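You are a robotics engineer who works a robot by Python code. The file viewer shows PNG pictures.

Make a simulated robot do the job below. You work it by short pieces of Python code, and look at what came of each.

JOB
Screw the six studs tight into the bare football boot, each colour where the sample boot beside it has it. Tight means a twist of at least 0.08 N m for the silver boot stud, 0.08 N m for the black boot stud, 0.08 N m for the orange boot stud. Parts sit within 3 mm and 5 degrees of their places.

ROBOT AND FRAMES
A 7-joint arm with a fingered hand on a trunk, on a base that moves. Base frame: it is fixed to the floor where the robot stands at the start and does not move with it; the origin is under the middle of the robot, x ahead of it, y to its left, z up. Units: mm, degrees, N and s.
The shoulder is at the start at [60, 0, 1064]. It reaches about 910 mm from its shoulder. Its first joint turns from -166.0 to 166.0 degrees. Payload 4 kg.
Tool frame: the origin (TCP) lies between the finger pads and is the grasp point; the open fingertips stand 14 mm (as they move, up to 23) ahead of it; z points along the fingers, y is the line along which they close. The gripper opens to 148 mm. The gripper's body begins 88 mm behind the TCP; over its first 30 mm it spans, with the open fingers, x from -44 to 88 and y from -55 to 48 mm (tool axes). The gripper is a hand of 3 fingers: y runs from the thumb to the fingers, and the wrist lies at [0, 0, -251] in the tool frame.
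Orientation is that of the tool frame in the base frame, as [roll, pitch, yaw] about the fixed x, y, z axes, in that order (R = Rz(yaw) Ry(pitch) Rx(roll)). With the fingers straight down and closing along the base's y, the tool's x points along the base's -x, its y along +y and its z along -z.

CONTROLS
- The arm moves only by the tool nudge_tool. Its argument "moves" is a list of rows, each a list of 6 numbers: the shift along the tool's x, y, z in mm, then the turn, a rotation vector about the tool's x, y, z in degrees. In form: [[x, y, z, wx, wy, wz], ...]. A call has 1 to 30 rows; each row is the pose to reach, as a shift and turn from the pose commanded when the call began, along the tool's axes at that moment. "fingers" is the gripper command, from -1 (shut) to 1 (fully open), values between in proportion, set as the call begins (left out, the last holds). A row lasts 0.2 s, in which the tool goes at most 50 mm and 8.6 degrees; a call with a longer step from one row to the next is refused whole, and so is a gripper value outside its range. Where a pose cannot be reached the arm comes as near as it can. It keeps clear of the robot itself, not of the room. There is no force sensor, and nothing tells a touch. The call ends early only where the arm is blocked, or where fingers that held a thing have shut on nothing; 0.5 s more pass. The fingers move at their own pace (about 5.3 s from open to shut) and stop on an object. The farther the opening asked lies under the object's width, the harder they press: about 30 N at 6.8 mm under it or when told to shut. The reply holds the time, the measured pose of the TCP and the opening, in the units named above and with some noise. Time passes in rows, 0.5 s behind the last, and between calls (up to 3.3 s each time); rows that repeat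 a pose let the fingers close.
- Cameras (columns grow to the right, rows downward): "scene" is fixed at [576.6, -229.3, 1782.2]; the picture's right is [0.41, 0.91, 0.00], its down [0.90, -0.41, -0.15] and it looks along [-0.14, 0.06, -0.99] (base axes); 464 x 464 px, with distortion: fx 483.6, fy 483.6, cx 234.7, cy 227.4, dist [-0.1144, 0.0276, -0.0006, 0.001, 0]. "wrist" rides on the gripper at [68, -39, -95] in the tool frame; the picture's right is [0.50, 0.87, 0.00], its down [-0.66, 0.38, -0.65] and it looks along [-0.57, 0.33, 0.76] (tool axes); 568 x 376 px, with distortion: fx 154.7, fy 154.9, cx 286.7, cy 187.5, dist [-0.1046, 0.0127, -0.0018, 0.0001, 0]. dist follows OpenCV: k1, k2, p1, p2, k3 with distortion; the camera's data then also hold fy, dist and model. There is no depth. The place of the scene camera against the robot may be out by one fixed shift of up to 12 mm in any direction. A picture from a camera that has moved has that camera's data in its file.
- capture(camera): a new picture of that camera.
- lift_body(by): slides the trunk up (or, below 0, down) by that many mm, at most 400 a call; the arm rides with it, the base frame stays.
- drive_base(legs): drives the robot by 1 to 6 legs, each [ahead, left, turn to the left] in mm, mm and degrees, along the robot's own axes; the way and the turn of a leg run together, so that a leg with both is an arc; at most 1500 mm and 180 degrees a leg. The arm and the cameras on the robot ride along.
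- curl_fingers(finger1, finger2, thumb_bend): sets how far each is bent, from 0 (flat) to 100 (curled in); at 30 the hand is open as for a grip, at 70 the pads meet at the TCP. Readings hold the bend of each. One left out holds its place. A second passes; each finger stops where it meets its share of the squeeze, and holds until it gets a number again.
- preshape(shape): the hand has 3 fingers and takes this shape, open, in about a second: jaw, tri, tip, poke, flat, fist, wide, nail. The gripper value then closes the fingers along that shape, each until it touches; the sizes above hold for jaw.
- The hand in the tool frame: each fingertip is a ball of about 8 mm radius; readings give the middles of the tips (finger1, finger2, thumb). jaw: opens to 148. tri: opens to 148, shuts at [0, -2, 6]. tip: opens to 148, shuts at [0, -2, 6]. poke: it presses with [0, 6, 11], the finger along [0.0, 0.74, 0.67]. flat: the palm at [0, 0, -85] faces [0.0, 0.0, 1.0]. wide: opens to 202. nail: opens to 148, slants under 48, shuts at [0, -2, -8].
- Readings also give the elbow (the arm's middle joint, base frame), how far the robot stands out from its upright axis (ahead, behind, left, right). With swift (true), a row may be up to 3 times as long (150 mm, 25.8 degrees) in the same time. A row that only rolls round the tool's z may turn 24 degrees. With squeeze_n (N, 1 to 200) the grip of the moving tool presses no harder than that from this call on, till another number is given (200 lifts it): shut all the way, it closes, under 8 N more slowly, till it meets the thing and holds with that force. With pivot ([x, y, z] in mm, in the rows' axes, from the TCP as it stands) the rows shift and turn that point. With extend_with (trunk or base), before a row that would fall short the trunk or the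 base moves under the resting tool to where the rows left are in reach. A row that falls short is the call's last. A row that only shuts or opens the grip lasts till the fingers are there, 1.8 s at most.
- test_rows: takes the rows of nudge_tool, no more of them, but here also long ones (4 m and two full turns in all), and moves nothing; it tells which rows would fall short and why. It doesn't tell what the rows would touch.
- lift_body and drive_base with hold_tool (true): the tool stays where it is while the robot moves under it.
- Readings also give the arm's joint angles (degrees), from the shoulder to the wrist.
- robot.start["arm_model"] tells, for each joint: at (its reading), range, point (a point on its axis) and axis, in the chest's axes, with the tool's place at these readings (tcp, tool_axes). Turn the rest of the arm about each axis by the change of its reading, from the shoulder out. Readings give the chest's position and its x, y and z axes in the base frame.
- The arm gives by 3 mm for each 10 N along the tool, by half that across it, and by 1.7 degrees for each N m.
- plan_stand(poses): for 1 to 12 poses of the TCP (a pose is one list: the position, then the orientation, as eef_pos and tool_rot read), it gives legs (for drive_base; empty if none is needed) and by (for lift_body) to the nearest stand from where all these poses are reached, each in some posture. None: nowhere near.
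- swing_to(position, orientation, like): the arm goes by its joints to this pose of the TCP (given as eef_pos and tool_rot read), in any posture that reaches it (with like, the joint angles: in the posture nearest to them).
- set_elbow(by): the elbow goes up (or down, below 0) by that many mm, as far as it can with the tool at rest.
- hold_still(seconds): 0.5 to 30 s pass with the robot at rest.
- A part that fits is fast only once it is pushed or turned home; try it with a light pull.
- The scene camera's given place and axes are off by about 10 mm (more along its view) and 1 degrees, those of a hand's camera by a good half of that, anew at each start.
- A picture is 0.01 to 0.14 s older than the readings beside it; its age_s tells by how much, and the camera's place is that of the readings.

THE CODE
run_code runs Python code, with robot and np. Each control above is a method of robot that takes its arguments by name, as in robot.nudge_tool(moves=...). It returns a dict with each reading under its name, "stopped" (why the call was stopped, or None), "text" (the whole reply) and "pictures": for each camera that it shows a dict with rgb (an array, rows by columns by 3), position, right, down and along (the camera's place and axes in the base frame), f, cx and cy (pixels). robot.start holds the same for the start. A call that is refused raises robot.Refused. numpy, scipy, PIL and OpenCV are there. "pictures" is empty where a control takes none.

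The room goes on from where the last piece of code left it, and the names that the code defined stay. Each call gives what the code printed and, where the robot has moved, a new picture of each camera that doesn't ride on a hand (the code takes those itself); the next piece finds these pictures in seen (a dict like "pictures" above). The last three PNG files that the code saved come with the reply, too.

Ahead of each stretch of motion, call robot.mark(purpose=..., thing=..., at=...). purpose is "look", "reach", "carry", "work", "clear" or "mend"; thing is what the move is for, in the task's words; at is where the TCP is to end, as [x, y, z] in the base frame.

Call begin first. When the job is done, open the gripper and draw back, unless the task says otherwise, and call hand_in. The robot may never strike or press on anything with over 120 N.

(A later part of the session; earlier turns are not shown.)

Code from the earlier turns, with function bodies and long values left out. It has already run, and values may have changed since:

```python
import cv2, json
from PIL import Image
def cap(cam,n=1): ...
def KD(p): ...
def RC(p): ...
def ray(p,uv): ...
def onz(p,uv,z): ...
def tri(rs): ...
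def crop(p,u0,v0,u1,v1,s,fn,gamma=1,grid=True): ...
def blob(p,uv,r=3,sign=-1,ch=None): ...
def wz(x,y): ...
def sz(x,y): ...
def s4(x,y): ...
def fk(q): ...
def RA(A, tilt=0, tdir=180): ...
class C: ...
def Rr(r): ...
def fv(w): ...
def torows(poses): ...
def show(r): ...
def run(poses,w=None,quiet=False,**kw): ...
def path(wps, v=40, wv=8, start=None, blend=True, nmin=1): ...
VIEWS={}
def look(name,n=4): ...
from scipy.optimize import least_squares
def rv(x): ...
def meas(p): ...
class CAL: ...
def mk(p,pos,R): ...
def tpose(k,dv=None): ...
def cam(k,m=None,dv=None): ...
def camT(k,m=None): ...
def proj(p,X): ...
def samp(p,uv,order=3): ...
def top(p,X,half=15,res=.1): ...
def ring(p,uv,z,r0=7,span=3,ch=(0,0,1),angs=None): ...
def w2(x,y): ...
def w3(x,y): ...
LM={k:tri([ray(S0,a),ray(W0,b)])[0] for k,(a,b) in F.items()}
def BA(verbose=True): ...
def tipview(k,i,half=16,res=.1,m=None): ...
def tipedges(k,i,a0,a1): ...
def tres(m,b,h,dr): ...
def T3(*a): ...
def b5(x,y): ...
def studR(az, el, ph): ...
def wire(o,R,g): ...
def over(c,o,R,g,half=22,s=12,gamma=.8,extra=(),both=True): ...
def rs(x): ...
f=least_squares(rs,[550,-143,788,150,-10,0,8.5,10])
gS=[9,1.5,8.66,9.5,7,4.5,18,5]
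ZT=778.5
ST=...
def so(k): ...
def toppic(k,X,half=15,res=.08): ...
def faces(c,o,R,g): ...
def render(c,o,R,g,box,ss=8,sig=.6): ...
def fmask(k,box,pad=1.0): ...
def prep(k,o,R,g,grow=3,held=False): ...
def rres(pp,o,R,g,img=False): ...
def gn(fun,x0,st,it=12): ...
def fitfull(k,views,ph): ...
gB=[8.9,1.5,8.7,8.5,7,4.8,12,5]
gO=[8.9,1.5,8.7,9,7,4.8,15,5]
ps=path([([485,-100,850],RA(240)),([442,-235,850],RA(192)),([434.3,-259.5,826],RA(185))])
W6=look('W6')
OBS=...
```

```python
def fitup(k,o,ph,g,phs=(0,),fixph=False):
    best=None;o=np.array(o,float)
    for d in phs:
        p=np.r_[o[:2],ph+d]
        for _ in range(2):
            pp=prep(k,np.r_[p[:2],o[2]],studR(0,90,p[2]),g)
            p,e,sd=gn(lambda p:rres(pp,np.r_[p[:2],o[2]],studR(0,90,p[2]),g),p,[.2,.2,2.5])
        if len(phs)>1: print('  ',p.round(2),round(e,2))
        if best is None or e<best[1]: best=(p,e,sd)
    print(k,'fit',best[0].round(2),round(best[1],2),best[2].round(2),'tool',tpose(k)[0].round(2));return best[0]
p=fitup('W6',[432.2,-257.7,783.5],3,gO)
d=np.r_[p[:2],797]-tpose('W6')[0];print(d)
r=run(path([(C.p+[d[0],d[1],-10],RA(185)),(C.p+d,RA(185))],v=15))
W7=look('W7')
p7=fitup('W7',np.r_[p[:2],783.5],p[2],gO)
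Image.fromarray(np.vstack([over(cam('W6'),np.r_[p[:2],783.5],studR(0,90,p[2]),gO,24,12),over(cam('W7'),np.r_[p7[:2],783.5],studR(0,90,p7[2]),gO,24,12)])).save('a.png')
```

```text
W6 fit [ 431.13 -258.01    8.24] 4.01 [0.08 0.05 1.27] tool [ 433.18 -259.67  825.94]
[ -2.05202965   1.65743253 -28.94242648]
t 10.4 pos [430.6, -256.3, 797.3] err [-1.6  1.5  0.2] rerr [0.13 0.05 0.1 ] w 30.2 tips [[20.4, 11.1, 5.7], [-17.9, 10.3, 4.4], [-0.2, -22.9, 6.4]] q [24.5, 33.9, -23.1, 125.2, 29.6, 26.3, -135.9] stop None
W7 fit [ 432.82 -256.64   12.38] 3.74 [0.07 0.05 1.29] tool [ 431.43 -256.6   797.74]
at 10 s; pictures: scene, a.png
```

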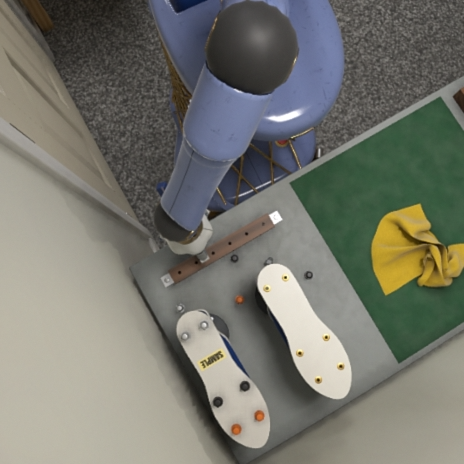

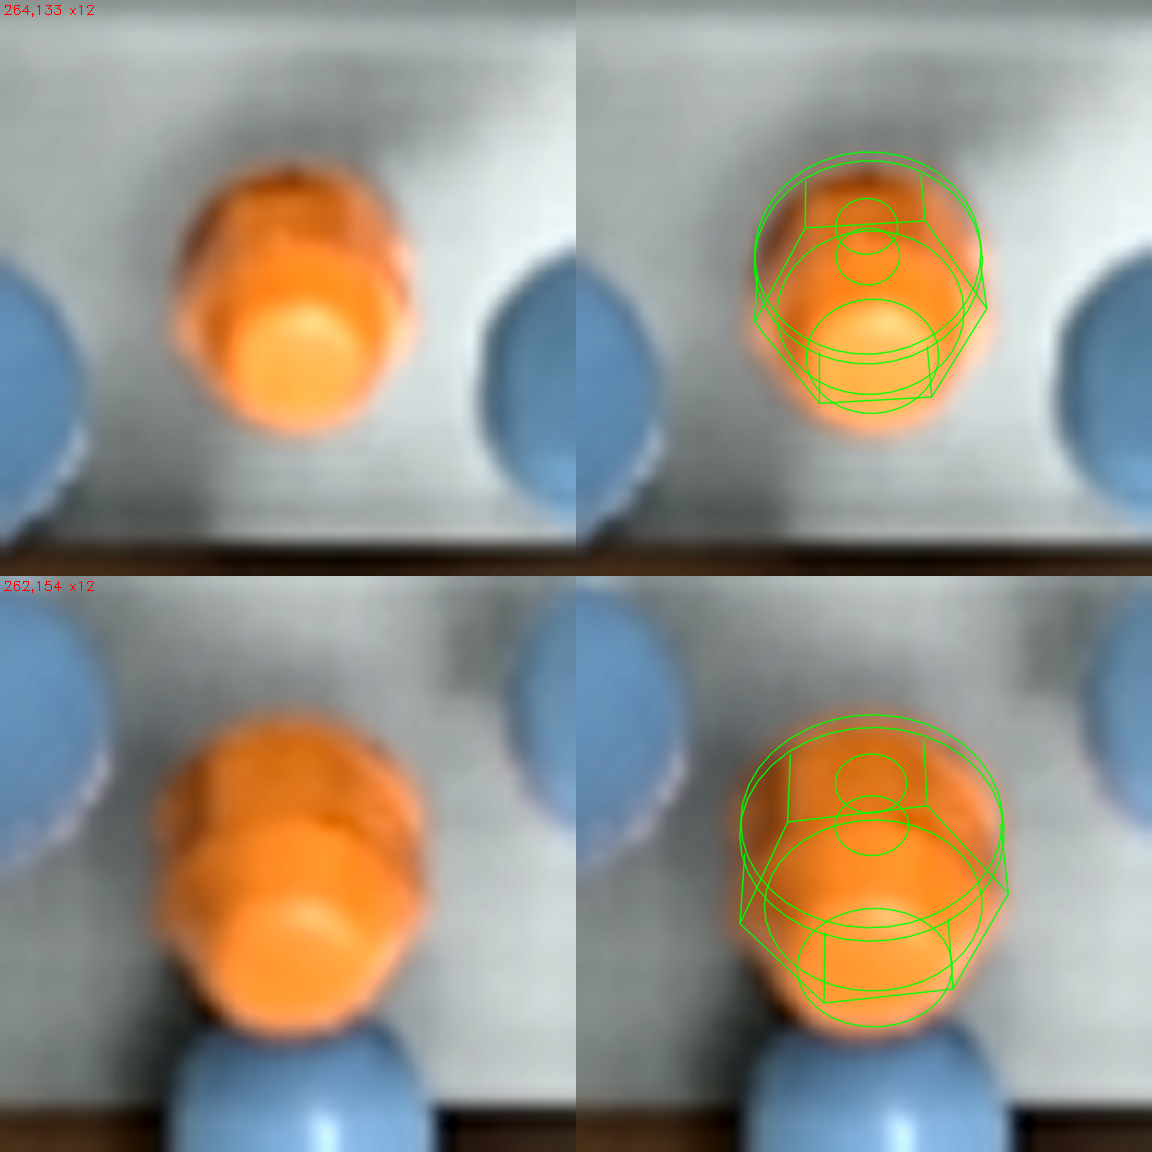

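```python
def rres(pp,o,R,g,img=False):
    c,box,m,I,f2=pp;A0=render(c,o,R,g,box);h,w=m.shape;U,V=np.meshgrid(np.linspace(-1,1,w),np.linspace(-1,1,h));out=[]
    for ch in ([0,1] if abs(g[6]-15)<2.2 and np.percentile(I[...,0]-I[...,2],90)>40 else [0]):
        A=A0 if ch==0 else cv2.GaussianBlur(A0,(0,0),.7)
        b=A[...,0]*(1-f2)
        if ch==0: A=np.concatenate([A,np.stack([b*U,b*V,b*U*U,b*U*V,b*V*V,A[...,0]*f2],-1)],-1);Y=I@[.3,.59,.11]
        else: A=np.stack([b,A[...,0]*f2,1-A[...,0]],-1);Y=(I[...,0]-I[...,2])/(I.mean(-1)+60)*80
        mu=Y[m].mean();Am=A[m]
        co=np.linalg.solve(Am.T@Am+.05*np.eye(Am.shape[1]),Am.T@(Y[m]-mu));out.append(Am@co+mu-Y[m])
    return np.concatenate(out)
o=np.array([432.7,-257.5,783.5]);pps=[prep('W6',o,studR(0,90,3),gO),prep('W7',o+[0,1,0],studR(0,90,3),gO),prep('W3',np.array([586,-225.3,783.5]),studR(0,90,18),gO)]
gg=lambda p:[p[1],1.5,p[2],p[3],p[4],p[5],p[6],5]
fun=lambda p:np.concatenate([rres(pp,np.r_[p[7+2*i:9+2*i],783.5],studR(0,90,p[0] if i<2 else p[13]),gg(p)) for i,pp in enumerate(pps)])
q,e,sd=gn(fun,[3,9,8.7,8.5,7,4.8,15,432.7,-258,433,-256.7,586,-225.3,18],[2,.15,.15,.3,.15,.15,.3]+[.15]*6+[2]);print(q.round(2),e)
Image.fromarray(np.vstack([over(cam(v),np.r_[q[7+2*i:9+2*i],783.5],studR(0,90,q[0] if i<2 else q[13]),gg(q),18,11) for i,v in enumerate(['W6','W7','W3'])])).save('a.png')
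for k in['r2','r3']:
    u0=proj(cam('W7'),LM[k])[0];u=blob(W7,u0,5);print(u0,u)
crop(W7,200,110,380,260,6,'w.png')
```

```text
[   8.44    7.67    8.32   10.51    7.38    5.32   15.43  431.6  -257.76
  432.24 -256.87  586.39 -224.07   18.61] 4.96757426322321
[266.11181641 216.92726252] [267.02398983 217.66446037]
[306.82201981 216.63184397] [307.53884065 217.45024642]
at 10 s; pictures: a.png, w.png
```

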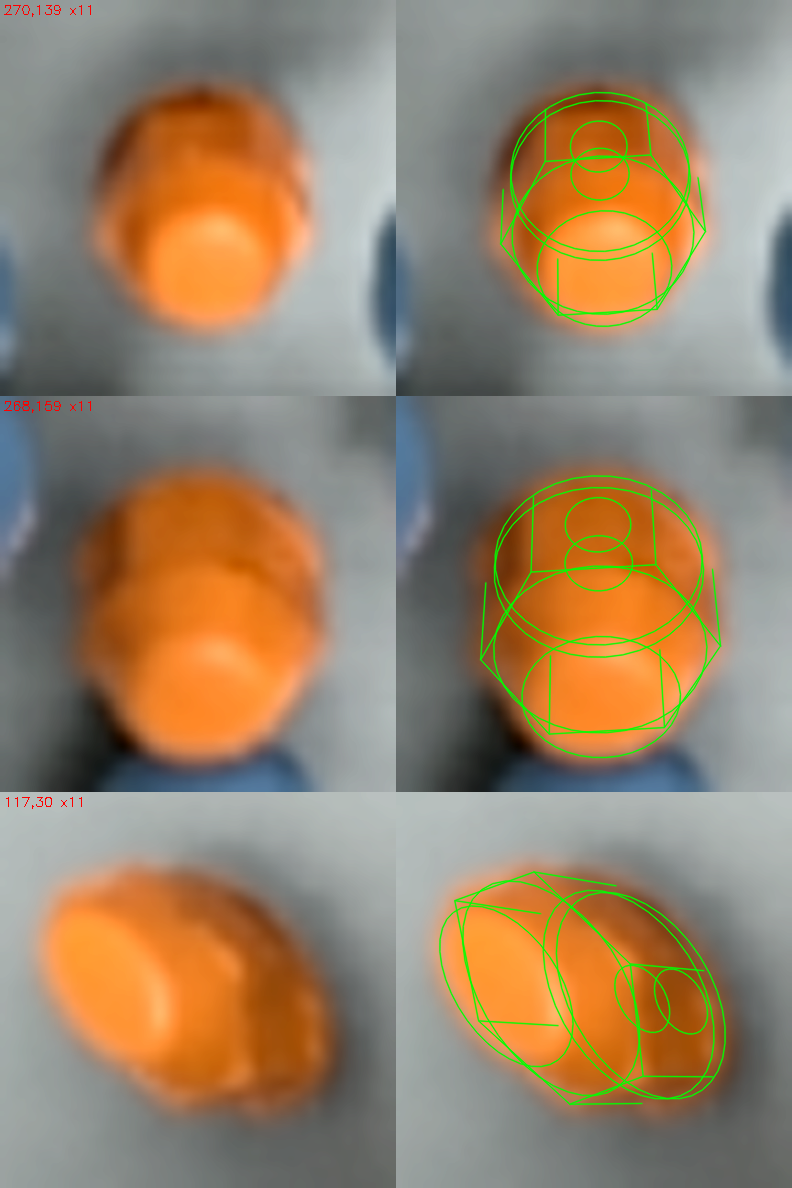

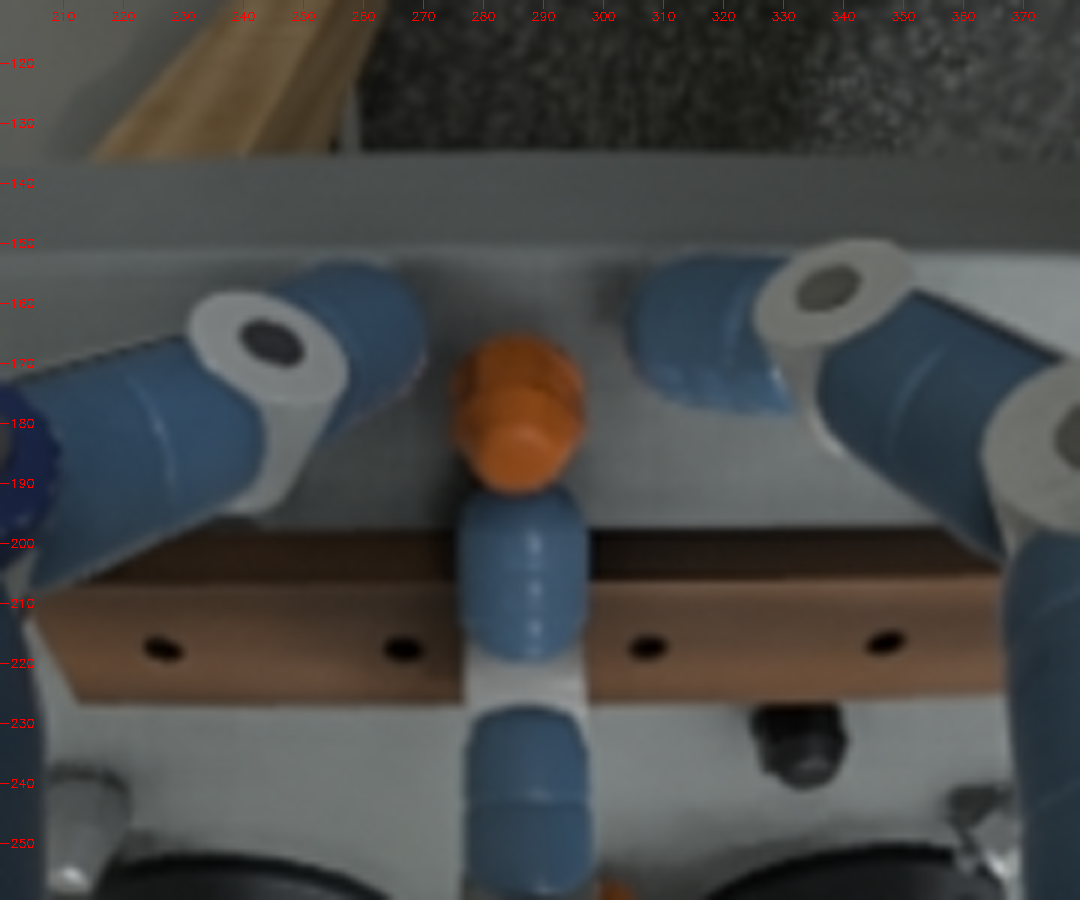

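```python
for k in['r1','r2','r3','r4']:
    u0=proj(cam('W7'),LM[k])[0];OBS.append(('W7',k,blob(W7,u0,5),.15))
BA(False);c7=cam('W7')
a=onz(c7,(262,206.2),790.8);b=onz(c7,(262,226.7),790.8);o,d=ray(c7,(262,197.5));print(a,b,o+d*(a[0]-o[0])/d[0])
gO=[8.8,1.5,8.6,9.5,7.2,5,15,5]
P=C.p+[.8,-.2,0]
r=run([(P,C.R)]*3,w=0,squeeze_n=7)
W8=look('W8');crop(W8,230,130,345,230,9,'w.png',gamma=.8);print(r['text'])
```

```text
mount [-5.05  1.74  6.97 -0.14  0.54  0.54] [0.56 0.68 1.   0.07 0.08 0.19] scene [14.82  8.58 -0.07 -0.87  0.13 -1.05] rms 0.52
[ 464.32182268 -276.54468492  790.8       ] [ 496.34515811 -277.2808222   790.8       ] [ 464.32182268 -277.68876569  779.66333274]
t 12.0 pos [431.2, -258.6, 797.1] err [-1.8 -0.6  0. ] rerr [0.08 0.18 0.1 ] w 14.1 tips [[13.0, 8.6, 5.2], [-13.5, 8.4, 6.5], [0.3, -13.9, 5.5]] q [24.4, 34.0, -23.1, 125.0, 29.5, 26.4, -135.8] stop None
time_s: 12.0
eef_pos: [431.2, -258.6, 797.1]
tool_rot: [180.0, -0.2, 155.1]
grip_width: 14.1
shape: jaw
bend: [67.0, 66.0, 67.0]
fingertips: [[13.0, 8.6, 5.2], [-13.5, 8.4, 6.5], [0.3, -13.9, 5.5]]
joint angles: [24.4, 34.0, -23.1, 125.0, 29.5, 26.4, -135.8]
elbow: [357.7, -102.4, 1324.3]
joints allow a turn about the tool's z of: [340.0, -120.0]
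trunk travel left (down, up): [-499.0, 91.0]
robot x, y, heading: [107.9, 0.2, -0.1]
stands out: [382.0, 315.0, 311.0, 316.0]
chest position: [108.3, -0.1, 1063.6]
chest axes: [[1.0, 0.0, 0.0], [0.0, 1.0, 0.0], [0.0, 0.0, 1.0]]
at 12 s; pictures: scene, w.png
```

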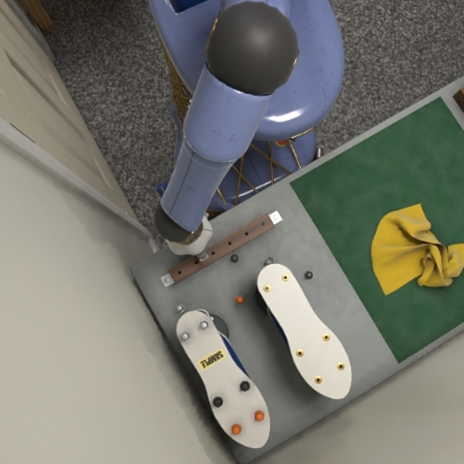

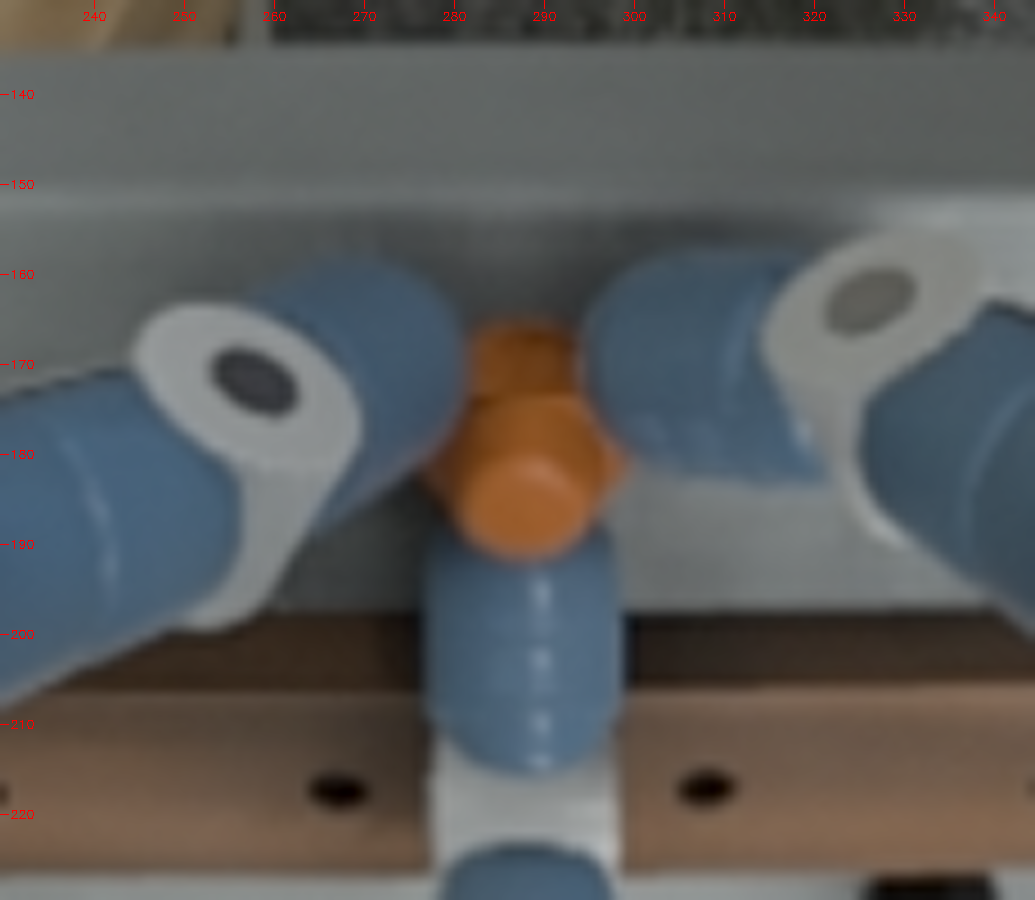

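```python
robot.mark(purpose='carry',thing='orange boot stud',at=[771,-162,946])
ps=path([(C.p+[0,0,12],C.R)],v=12)
ps+=path([([440,-253,920],RA(205)),([490,-228,985],RA(220)),([740,-165,985],RA(260)),([772,-162,974],RA(265))],start=ps[-1])
print(len(ps),robot.test_rows(moves=torows(ps))['text'])
r=run(ps,w=0,squeeze_n=15)
W9=look('W9');crop(W9,0,0,568,376,2,'w.png');crop(W9,230,130,345,230,9,'a.png',gamma=.8);print(r['text'])
```

```text
15 every row is in reach
fingertips at the last pose, as now bent (base frame): [[757.0, -168.0, 969.0], [772.0, -146.0, 968.0], [783.0, -170.0, 968.0]]
t 15.5 pos [770.5, -160.8, 973.9] err [-1.5  1.2 -0.1] rerr [-0.11  0.2  -0.  ] w 14.1 tips [[11.9, 7.1, 5.1], [-13.0, 6.6, 4.9], [-1.3, -13.1, 4.8]] q [11.9, 56.0, -8.7, 40.5, 7.1, 84.1, -162.5] stop None
time_s: 15.5
eef_pos: [770.5, -160.8, 973.9]
tool_rot: [179.9, -0.2, -125.0]
grip_width: 14.1
shape: jaw
bend: [68.0, 67.0, 67.0]
fingertips: [[11.9, 7.1, 5.1], [-13.0, 6.6, 4.9], [-1.3, -13.1, 4.8]]
joint angles: [11.9, 56.0, -8.7, 40.5, 7.1, 84.1, -162.5]
elbow: [458.8, -66.5, 1221.6]
joints allow a turn about the tool's z of: [350.0, -10.0]
trunk travel left (down, up): [-499.0, 91.0]
robot x, y, heading: [107.9, 0.2, -0.1]
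stands out: [716.0, 315.0, 311.0, 270.0]
chest position: [108.3, -0.2, 1063.8]
chest axes: [[1.0, 0.0, 0.0], [0.0, 1.0, 0.0001], [0.0, -0.0001, 1.0]]
at 15 s; pictures: scene, w.png, a.png
```

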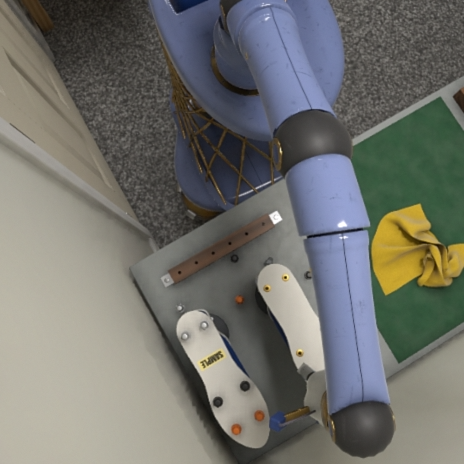

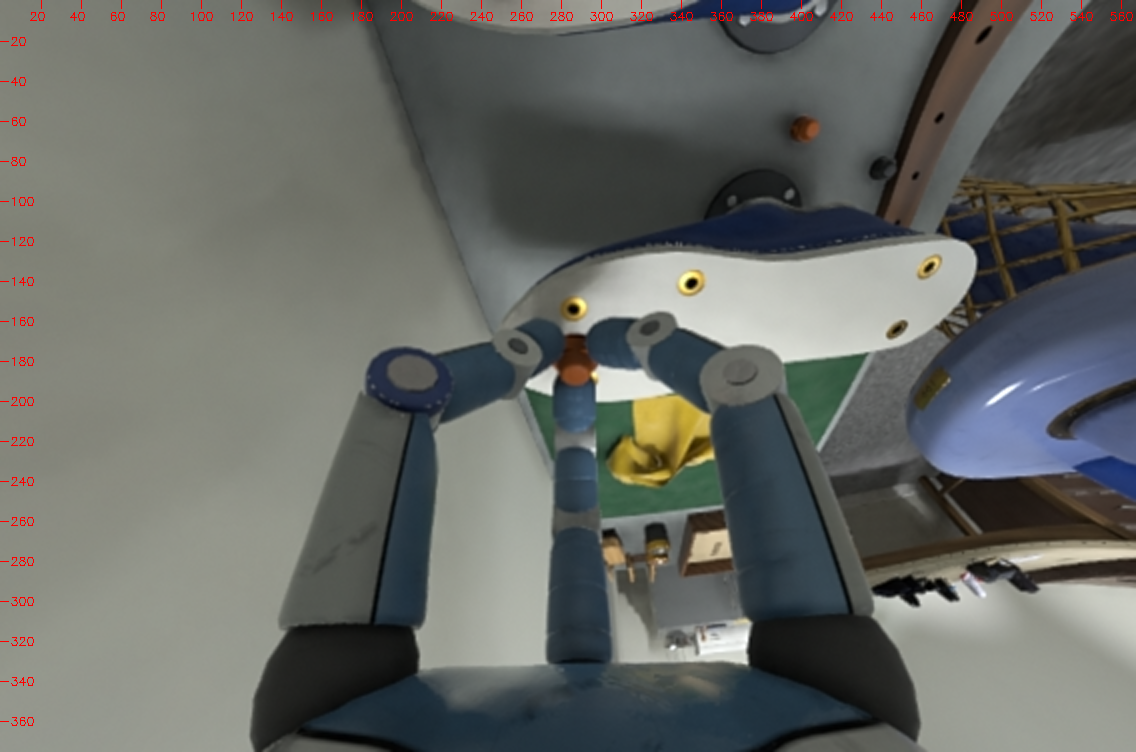

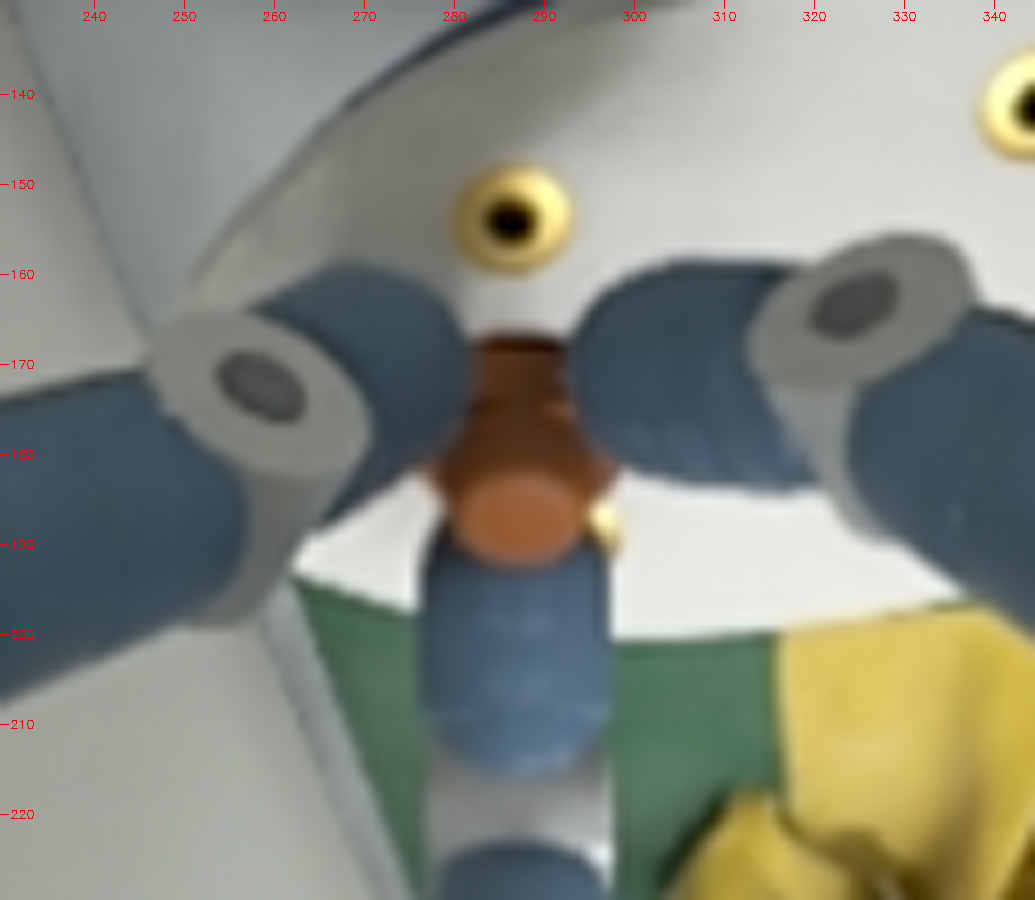

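```python
def sock(k,l,add=True):
    c=cam(k);u0=proj(c,LM[l])[0];u1=blob(c,u0,5,ch=[1,0,0])
    ua,ra,ea=ring(c,u1,LM[l][2],3,1.5,ch=(1,0,0));ub,rb,eb=ring(c,ua,LM[l][2],7,2,ch=(-.5,-.5,1))
    print(l,'pred',u0.round(2),'bore',ua.round(2),round(ra,2),round(ea,2),'ring',ub.round(2),round(rb,2),round(eb,2))
    u=(ua*2+ub)/3 if np.linalg.norm(ua-ub)<.8 else ua
    if add: OBS.append((k,l,u,.15))
    return u
for l in['hO1','hB1','hS1','hS2']: sock('W9',l)
for k in['r2','r3','r4']:
    u0=proj(cam('W9'),LM[k])[0];u=blob(W9,u0,5 if k!='r4' else 3);print(u0,u);OBS.append(('W9',k,u,.4))
BA()
def inhand(k,g,x0=None,tilt_sd=3):
    t,R=tpose(k)
    def pose(x): return t+R@x[:3],R@rv([x[3],x[4],0])@rv([180,0,0])@rv([0,0,30+x[5]])
    x=np.array([0,0,12.5,0,0,0.]) if x0 is None else np.array(x0,float);xp=x.copy()
    for _ in range(2):
        pp=prep(k,*pose(x),g)
        x,e,sd=gn(lambda x:np.r_[rres(pp,*pose(x),g),(x-xp)[2:5]/[1,tilt_sd,tilt_sd]*10],x,[.2,.2,.3,1.5,1.5,2.5])
    o,Rs=pose(x);print('inhand',x.round(2),round(e,2),'shank end',(R.T@(o-Rs[:,2]*5-t)).round(2))
    return x,over(cam(k),o,Rs,g,20,14)
x8,i8=inhand('W8',gO);x9,i9=inhand('W9',gO)
t,R=tpose('W9');print(t,R.T@(LM['hO1']-t))
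Image.fromarray(np.vstack([i8,i9])).save('a.png')
```

```text
hO1 pred [285.66 153.46] bore [286.52 154.15] 2.79 0.01 ring [286.35 154.18] 6.28 0.09
hB1 pred [344.   140.43] bore [345.21 141.32] 2.83 0.07 ring [345.23 141.04] 6.21 0.11
hS1 pred [461.97 133.41] bore [464.2  133.11] 2.73 0.15 ring [464.22 133.15] 6.16 0.32
hS2 pred [445.95 164.31] bore [447.9  164.33] 2.58 0.29 ring [448.02 164.51] 6.24 0.36
[489.98965245  18.20410652] [491.35820583  17.03204769]
[468.49369079  58.95496701] [469.22837567  58.48163895]
[456.68343362  87.70733729] [457.24145387  87.49979407]
mount [-4.89  1.65  6.97 -0.19  0.51  0.53] [0.51 0.54 1.   0.07 0.07 0.1 ] scene [ 9.47  5.88  0.74 -0.71 -0.18 -0.96] rms 0.55
W0 [ 0.18 -0.02  0.08 -0.01 -0.01  0.01]
W1 [-0.42  0.45 -0.22  0.02  0.03  0.03]
W2 [-1.04 -0.43  0.66 -0.02 -0.01  0.03]
W3 [-0.05 -0.06 -0.01  0.02  0.   -0.01]
W5 [ 0.18  0.17  0.46 -0.    0.   -0.01]
W6 [ 0.96  0.23 -0.08 -0.   -0.   -0.  ]
W7 [-0.04 -0.47 -0.29  0.    0.   -0.  ]
W9 [ 0.13  0.08 -0.52 -0.    0.   -0.05]
b1t [ 505.77 -197.46  796.53] [0.68 0.6  1.82]
br [474.87 -71.53 782.94] [0.57 1.13 2.66]
hB1 [ 715.1  -170.15  929.78] [0.64 0.7  1.14]
hB2 [ 710.75 -116.76  929.46] [0.7  0.72 1.23]
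hO1 [ 770.08 -161.63  929.89] [0.69 0.79 1.18]
hO2 [ 766.34 -116.18  929.88] [0.77 0.81 1.28]
hS1 [ 589.47 -172.59  929.92] [0.59 0.55 1.08]
hS2 [ 586.27 -134.84  929.67] [0.56 0.54 1.07]
o1t [ 432.44 -257.59  798.86] [0.65 0.56 1.3 ]
o2t [ 585.73 -225.23  799.4 ] [0.83 0.66 1.4 ]
r1 [ 483.77 -312.01  791.3 ] [0.69 0.61 1.12]
r2 [ 480.33 -272.2   791.27] [0.64 0.55 1.11]
r3 [ 477.1  -232.58  791.4 ] [0.59 0.5  1.11]
r4 [ 473.76 -192.92  791.57] [0.53 0.47 1.1 ]
r5 [ 470.55 -153.07  790.67] [0.52 0.47 1.36]
r6 [ 467.23 -113.33  792.43] [0.49 0.49 1.5 ]
inhand [-1.13  1.26 12.91 -0.97 -5.93 -4.71] 5.24 shank end [-1.65  1.34 17.89]
inhand [-1.69  0.09 12.37  3.88 -4.41 -3.67] 7.1 shank end [-2.07 -0.25 17.35]
[ 770.58135741 -160.70218256  973.34892124] [ 0.8846933  -0.17224157 43.46702821]
at 15 s; pictures: a.png
```

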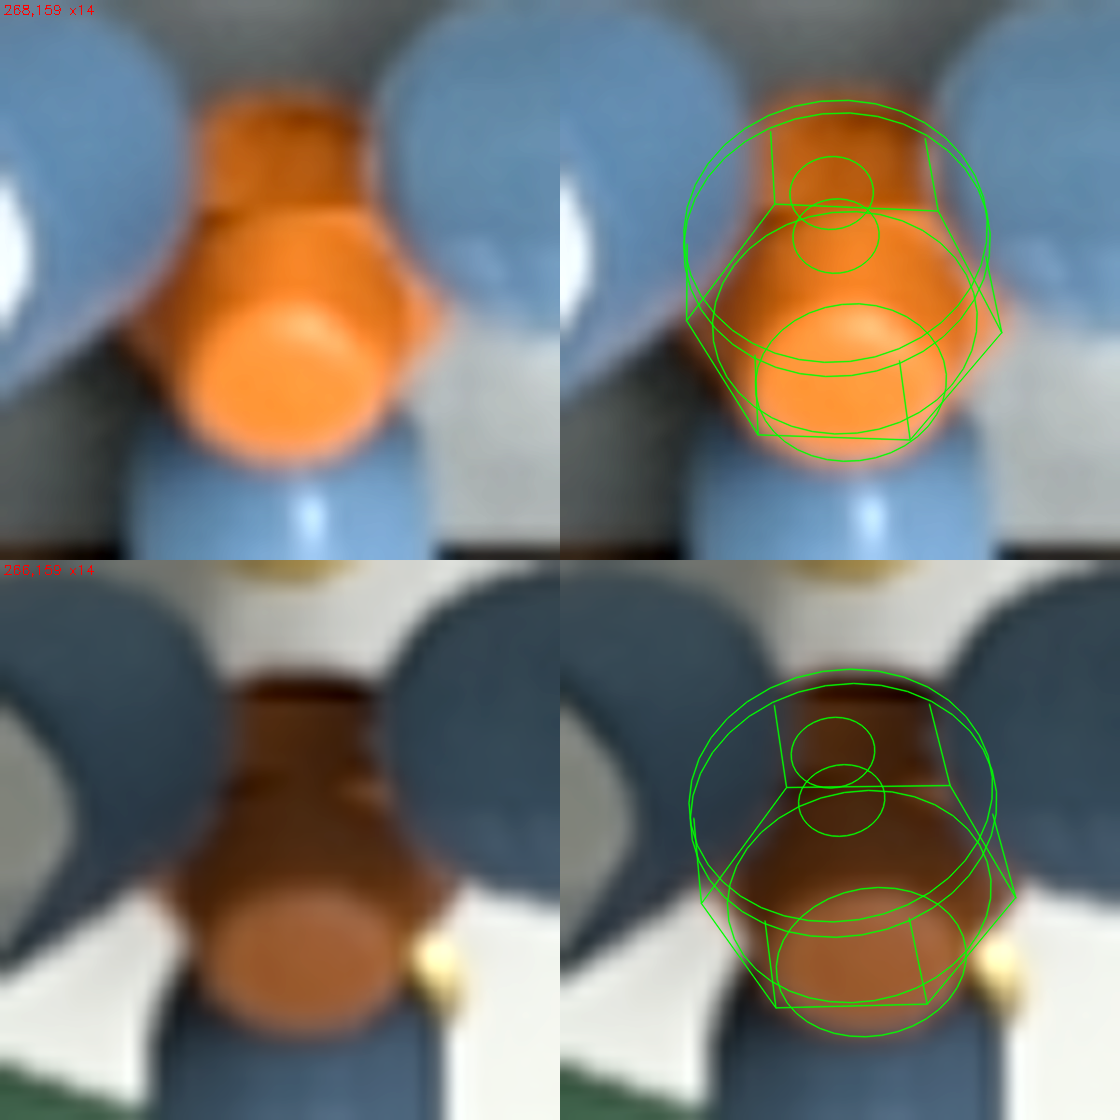

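```python
print(onz(camT('W9'),(287.4,187.3),-3.2),onz(camT('W8'),(287.8,186.4),-2.5))
def locate(k,ls,verbose=True):
    # tool position from the visible sockets, height from the readings
    t,R=tpose(k);c=cam(k);ds=[]
    for l in ls:
        u0=proj(c,LM[l])[0];u1=blob(c,u0,5,ch=[1,0,0]);ua,ra,ea=ring(c,u1,LM[l][2],3,1.5,ch=(1,0,0))
        ds.append((l,ua,ra,ea))
    good=[d for d in ds if abs(d[2]-2.8)<.4 and d[3]<.3]
    f=least_squares(lambda x:np.r_[np.concatenate([(proj(cam(k,dv=np.r_[x[:3],x[3:]]),LM[l])[0]-u)/.2 for l,u,_,_ in good]),x[:3]/.5,x[3:]/.05],np.zeros(6))
    CAL.v[k]=f.x;t,R=tpose(k)
    if verbose: print(k,'used',[d[0] for d in good],'tool',t.round(2),'corr',f.x[:3].round(2),'vs cmd',(t-VIEWS[k]['cp']).round(2),'res',np.abs(f.fun[:-6]).max().round(1))
    return t,R
off=np.array([-.9,.5,0])
t,R=tpose('W9');d=LM['hO1']-(t+R@(off+[0,0,17]))+[0,0,2];print(d)
r=run(path([(C.p+d,C.R)],v=14))
look('A1');t,R=locate('A1',['hB1','hS1','hS2']);print('to go',LM['hO1']-(t+R@(off+[0,0,17])))
crop(VIEWS['A1'],200,110,520,260,4,'w.png')
```

```text
[-0.13910594  0.58530778 -3.2       ] [ 0.23371472  0.71922327 -2.5       ]
[ -0.55818746  -1.91336842 -24.46068913]
t 16.3 pos [769.8, -164.2, 948.1] err [-1.6 -0.3 -1.4] rerr [-0.16  0.11  0.  ] w 14.1 tips [[11.9, 7.1, 5.1], [-13.0, 6.6, 4.9], [-1.3, -13.1, 4.8]] q [11.9, 56.0, -8.4, 44.7, 7.0, 79.7, -162.8] stop None
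A1 used ['hB1', 'hS1'] tool [ 769.37 -162.22  949.15] corr [-0.61  1.22  0.4 ] vs cmd [-2.07  1.69 -0.39] res 0.7
to go [ 0.63263849 -0.393544   -2.26378014]
at 16 s; pictures: scene, w.png
```

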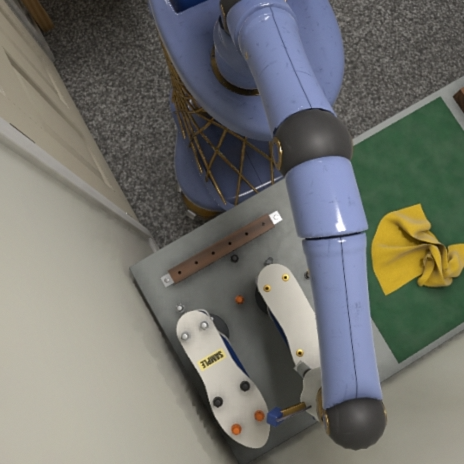

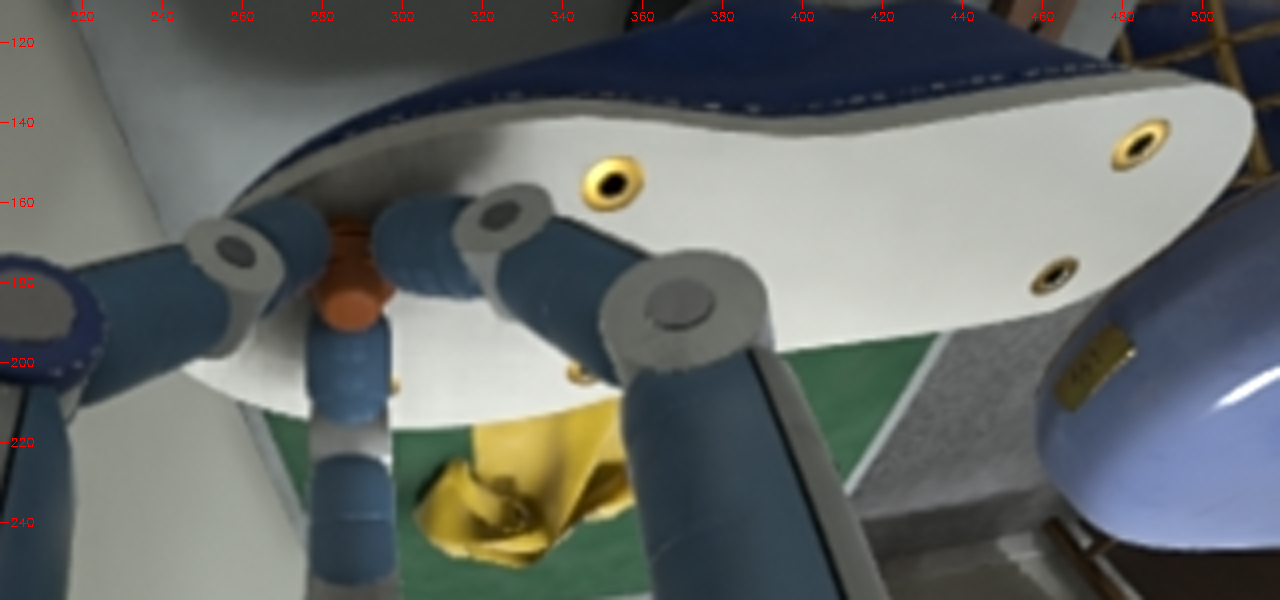

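```python
r=run([(C.p+[.7,-.2,-2],C.R),(C.p+[.7,-.2,-5.3],C.R)])
look('A2');t,R=locate('A2',['hB1','hS1','hS2']);print('to go',LM['hO1']-(t+R@(off+[0,0,17])))
def strip(ks,fn='a.png',s=8):
    ims=[crop(VIEWS[k],258,148,318,208,s,None,gamma=.75) for k in ks]
    for im,k in zip(ims,ks): cv2.putText(im,k,(10,im.shape[0]-10),0,.6,(255,255,0),1)
    while len(ims)>3 and len(ims)%3: ims.append(ims[0]*0)
    Image.fromarray(np.vstack([np.hstack(ims[i:i+3]) for i in range(0,len(ims),3)])).save(fn)
strip(['A1','A2'],s=11)
```

```text
t 17.2 pos [772.3, -163.8, 943.9] err [ 0.2  0.3 -0.3] rerr [-0.06 -0.08 -0.1 ] w 13.9 tips [[11.9, 7.1, 5.1], [-13.0, 6.6, 4.9], [-1.3, -13.1, 4.8]] q [10.9, 56.5, -11.2, 44.9, 9.4, 79.2, -163.8] stop None
A2 used ['hB1', 'hS1', 'hS2'] tool [ 770.89 -162.31  944.78] corr [-0.87  1.16  0.29] vs cmd [-1.25  1.8   0.54] res 0.9
to go [-0.95136593 -0.32412563  2.10473686]
at 17 s; pictures: scene, a.png
```

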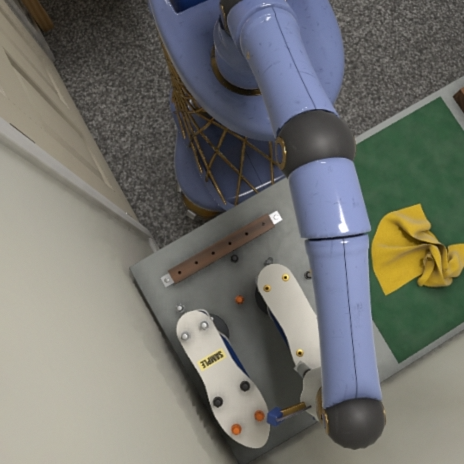

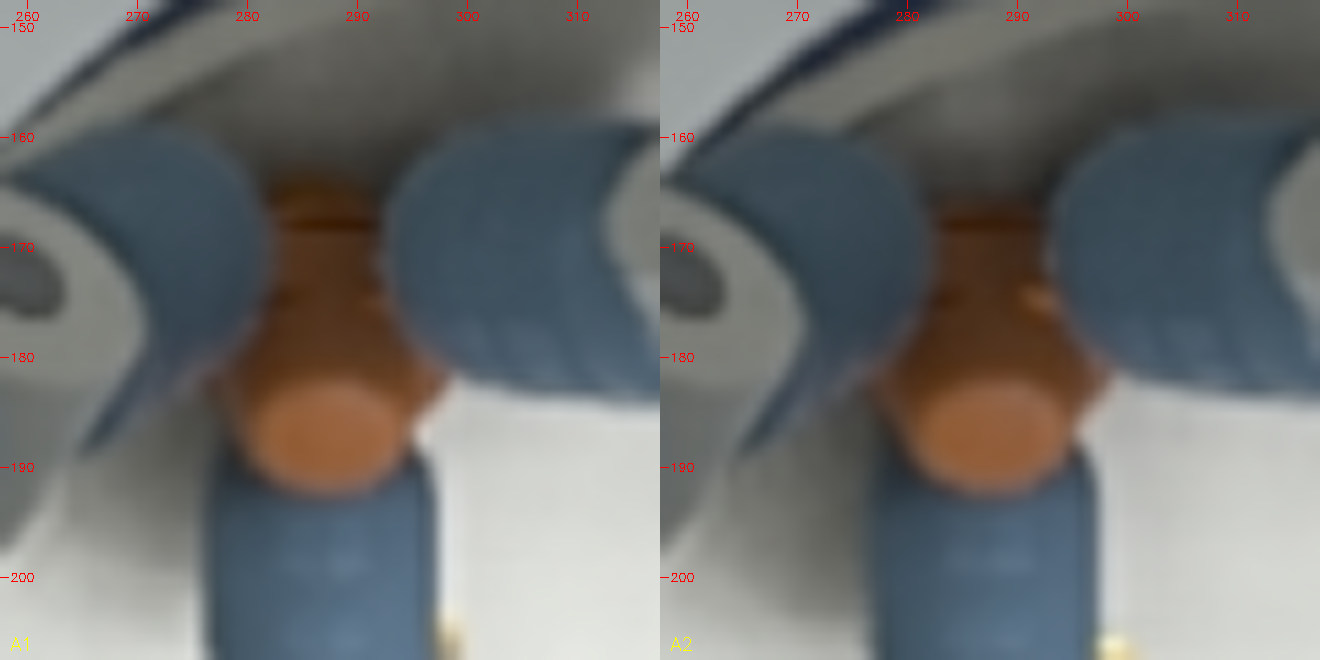

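```python
def roll(A0,A1,p1,step=23.5,p0=None):
    p0=C.p.copy() if p0 is None else p0
    n=int(np.ceil(abs(A1-A0)/step));return [(p0+(np.array(p1)-p0)*i/n,RA(A0+(A1-A0)*i/n)) for i in range(1,n+1)]
robot.mark(purpose='work',thing='orange boot stud',at=[771,-162,943])
try:
    r=run(roll(265,-60,C.p+[-.6,.2,-.8]))
    print(r['text'])
    look('A3');crop(VIEWS['A3'],0,0,568,376,2,'w.png');strip(['A2','A3'],s=11)
except robot.Refused as e: print('refused',e)
```

```text
t 20.6 pos [772.4, -162.7, 943.2] err [ 0.9  1.2 -0.2] rerr [-0.2 -0.1  0. ] w 14.5 tips [[11.9, 7.1, 5.1], [-12.2, 7.4, 5.7], [-1.3, -13.1, 4.8]] q [-3.8, 65.4, -57.9, 44.8, 50.5, 87.2, 147.1] stop None
time_s: 20.6
eef_pos: [772.4, -162.7, 943.2]
tool_rot: [-179.9, -0.2, -90.0]
grip_width: 14.5
shape: jaw
bend: [67.0, 67.0, 67.0]
fingertips: [[11.9, 7.1, 5.1], [-12.2, 7.4, 5.7], [-1.3, -13.1, 4.8]]
joint angles: [-3.8, 65.4, -57.9, 44.8, 50.5, 87.2, 147.1]
elbow: [485.3, -8.1, 1186.1]
joints allow a turn about the tool's z of: [30.0, -340.0]
trunk travel left (down, up): [-499.0, 91.0]
robot x, y, heading: [107.9, 0.2, -0.1]
stands out: [723.0, 315.0, 312.0, 261.0]
chest position: [108.5, -0.0, 1063.8]
chest axes: [[1.0, -0.0002, -0.0001], [0.0002, 1.0, -0.0002], [0.0001, 0.0002, 1.0]]
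at 21 s; pictures: scene, w.png, a.png
```

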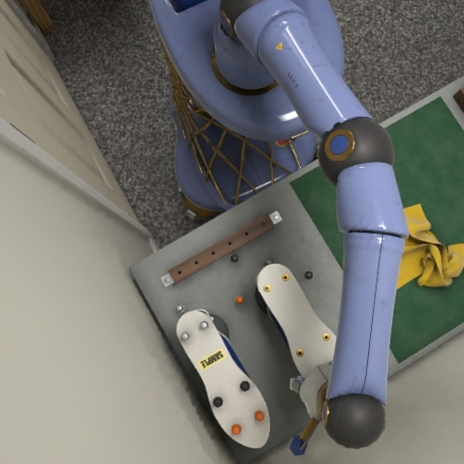

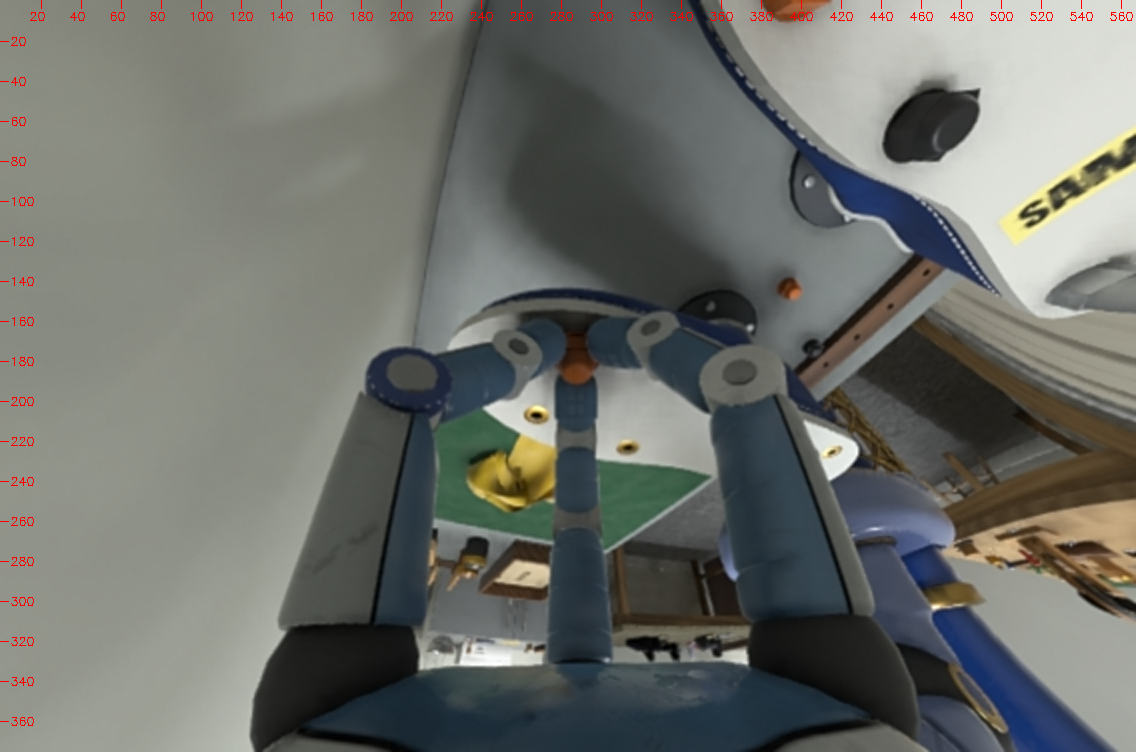

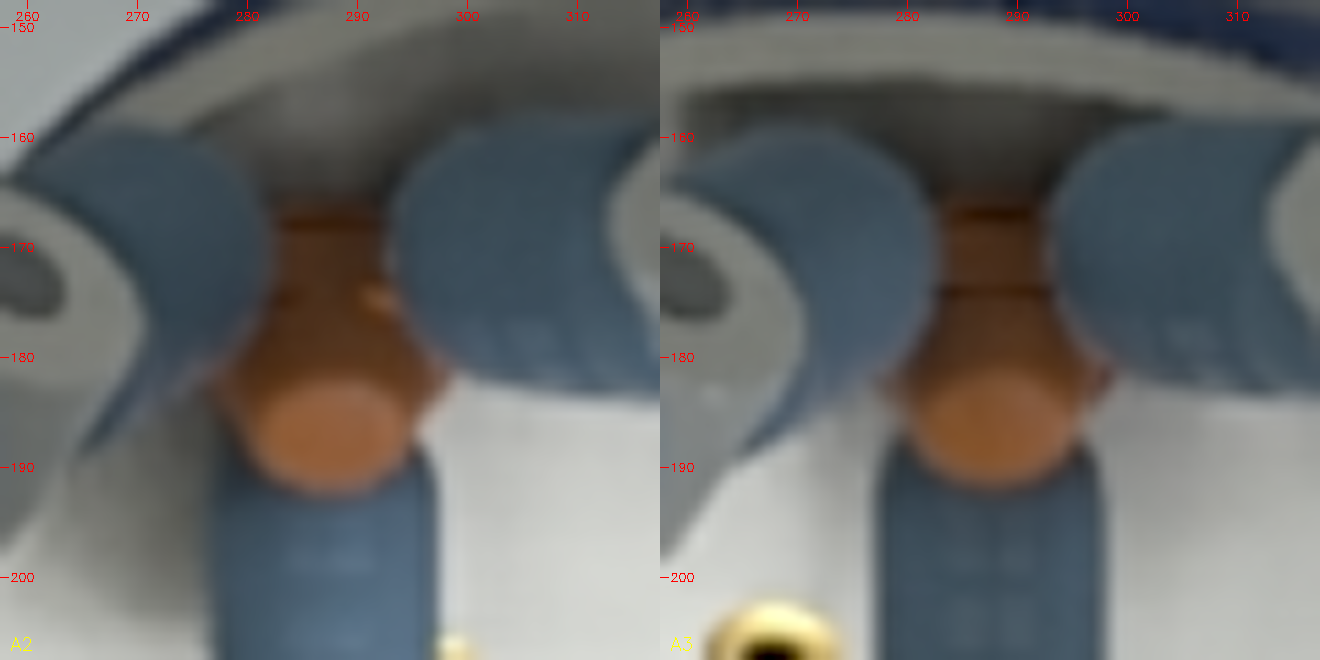

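```python
def topfit(k,uv,z,r0=5):
    # centre of the stud's flat top from its outline
    c=cam(k);X=onz(c,uv,z);an=np.radians(np.arange(0,360,10))
    for it in range(4):
        rs=np.arange(r0-1.5,r0+1.5,.05)
        P=np.array([[X[0]+r*np.cos(a),X[1]+r*np.sin(a),z] for a in an for r in rs])
        G=samp(c,proj(c,P)).reshape(len(an),-1,3);g=np.linalg.norm(np.gradient(G,axis=1),axis=2);re=rs[g.argmax(1)]
        f=least_squares(lambda x:x[0]*np.cos(an)+x[1]*np.sin(an)+x[2]-re,[0,0,r0],loss='cauchy',f_scale=.2);X=X+[f.x[0],f.x[1],0]
    return proj(c,X)[0],f.x[2]
def height(k,l,h2,uv=None,r0=5):
    c=cam(k);z=LM[l][2]+h2+1.5
    for _ in range(2):
        u,rr=topfit(k,proj(c,np.r_[LM[l][:2],z])[0] if uv is None else uv,z,r0)
        X,e=tri([ray(c,u),(LM[l],np.array([0,0,1.]))]);z=X[2]
    print(k,'top px',u.round(2),'r',round(rr,2),'top over sole',round(z-LM[l][2],2),'side miss',round(2*e[0],2));return z-LM[l][2]
t,R=locate('A3',['hO2','hB2','hS2'])
height('A2','hO1',15);height('A3','hO1',15)
# the sample's black stud, seen close
X,e=tri([ray(cam('A3'),(474.5,63.5)),ray(cam('S'),s4(499,785))]);print(X,e)
p=fitup('A3',np.r_[X[:2],930],0,gB,phs=(0,20,40))
Image.fromarray(over(cam('A3'),np.r_[p[:2],930],studR(0,90,p[2]),gB,32,10)).save('a.png')
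```

```text
A3 used ['hO2', 'hB2'] tool [ 771.54 -162.17  944.79] corr [-1.62  0.67  1.14] vs cmd [-0.    1.74  1.35] res 2.0
A2 top px [287.9  187.41] r 4.94 top over sole 18.01 side miss 0.06
A3 top px [287.87 186.72] r 5.05 top over sole 16.56 side miss 0.19
[ 723.04742154 -280.70282706  940.56836617] [np.float64(1.0920757392015998), np.float64(1.0920757392015532)]
   [ 723.34 -281.52    4.02] 13.57
   [ 723.34 -281.53    4.33] 13.56
   [ 723.34 -281.52   64.2 ] 13.6
A3 fit [ 723.34 -281.53    4.33] 13.56 [0.03 0.02 0.62] tool [ 771.54 -162.17  944.79]
at 21 s; pictures: a.png
```

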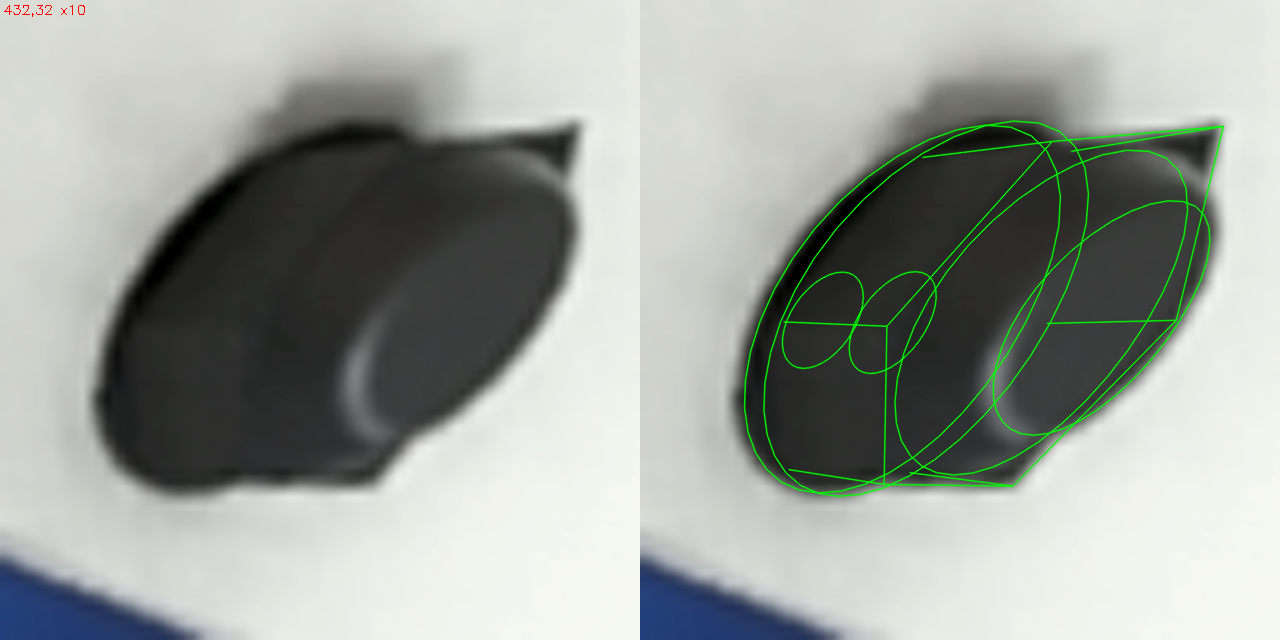

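```python
gB=[9,1.5,8.7,8.5,7.2,5.3,12,5];gO=[9,1.5,8.7,8.5,7.2,5,15,5]
P=C.p+[-.9,.2,.9]
r=run([(C.p,C.R)]+roll(-60,240,P,p0=P),w=24)
look('A4');locate('A4',['hB1','hS1','hS2','hO2','hB2']);h=height('A4','hO1',15)
p=fitup('A4',LM['hO1']+[0,0,h-15],0,gO)
Image.fromarray(over(cam('A4'),np.r_[p[:2],LM['hO1'][2]+h-15],studR(0,90,p[2]),gO,26,12)).save('a.png')
```

```text
t 24.8 pos [771.1, -163.8, 945.2] err [ 0.5 -0.1  0.9] rerr [ 0.14 -0.04  0.2 ] w 23.8 tips [[17.0, 9.2, 6.1], [-16.9, 10.3, 6.1], [-1.4, -19.8, 6.7]] q [9.6, 56.4, -14.8, 45.4, 12.6, 79.3, -140.5] stop None
Traceback (most recent call last):
  File "code30", line 5, in <module>
    look('A4');locate('A4',['hB1','hS1','hS2','hO2','hB2']);h=height('A4','hO1',15)
               ~~~~~~^^^^^^^^^^^^^^^^^^^^^^^^^^^^^^^^^^^^^^
  File "code26", line 7, in locate
    u0=proj(c,LM[l])[0];u1=blob(c,u0,5,ch=[1,0,0]);ua,ra,ea=ring(c,u1,LM[l][2],3,1.5,ch=(1,0,0))
                           ~~~~^^^^^^^^^^^^^^^^^^^
  File "code3", line 7, in blob
    d=np.hypot(U-u,V-v);G=g[V,U]*sign
                          ~^^^^^
IndexError: index 636 is out of bounds for axis 1 with size 568
at 25 s; pictures: scene
```

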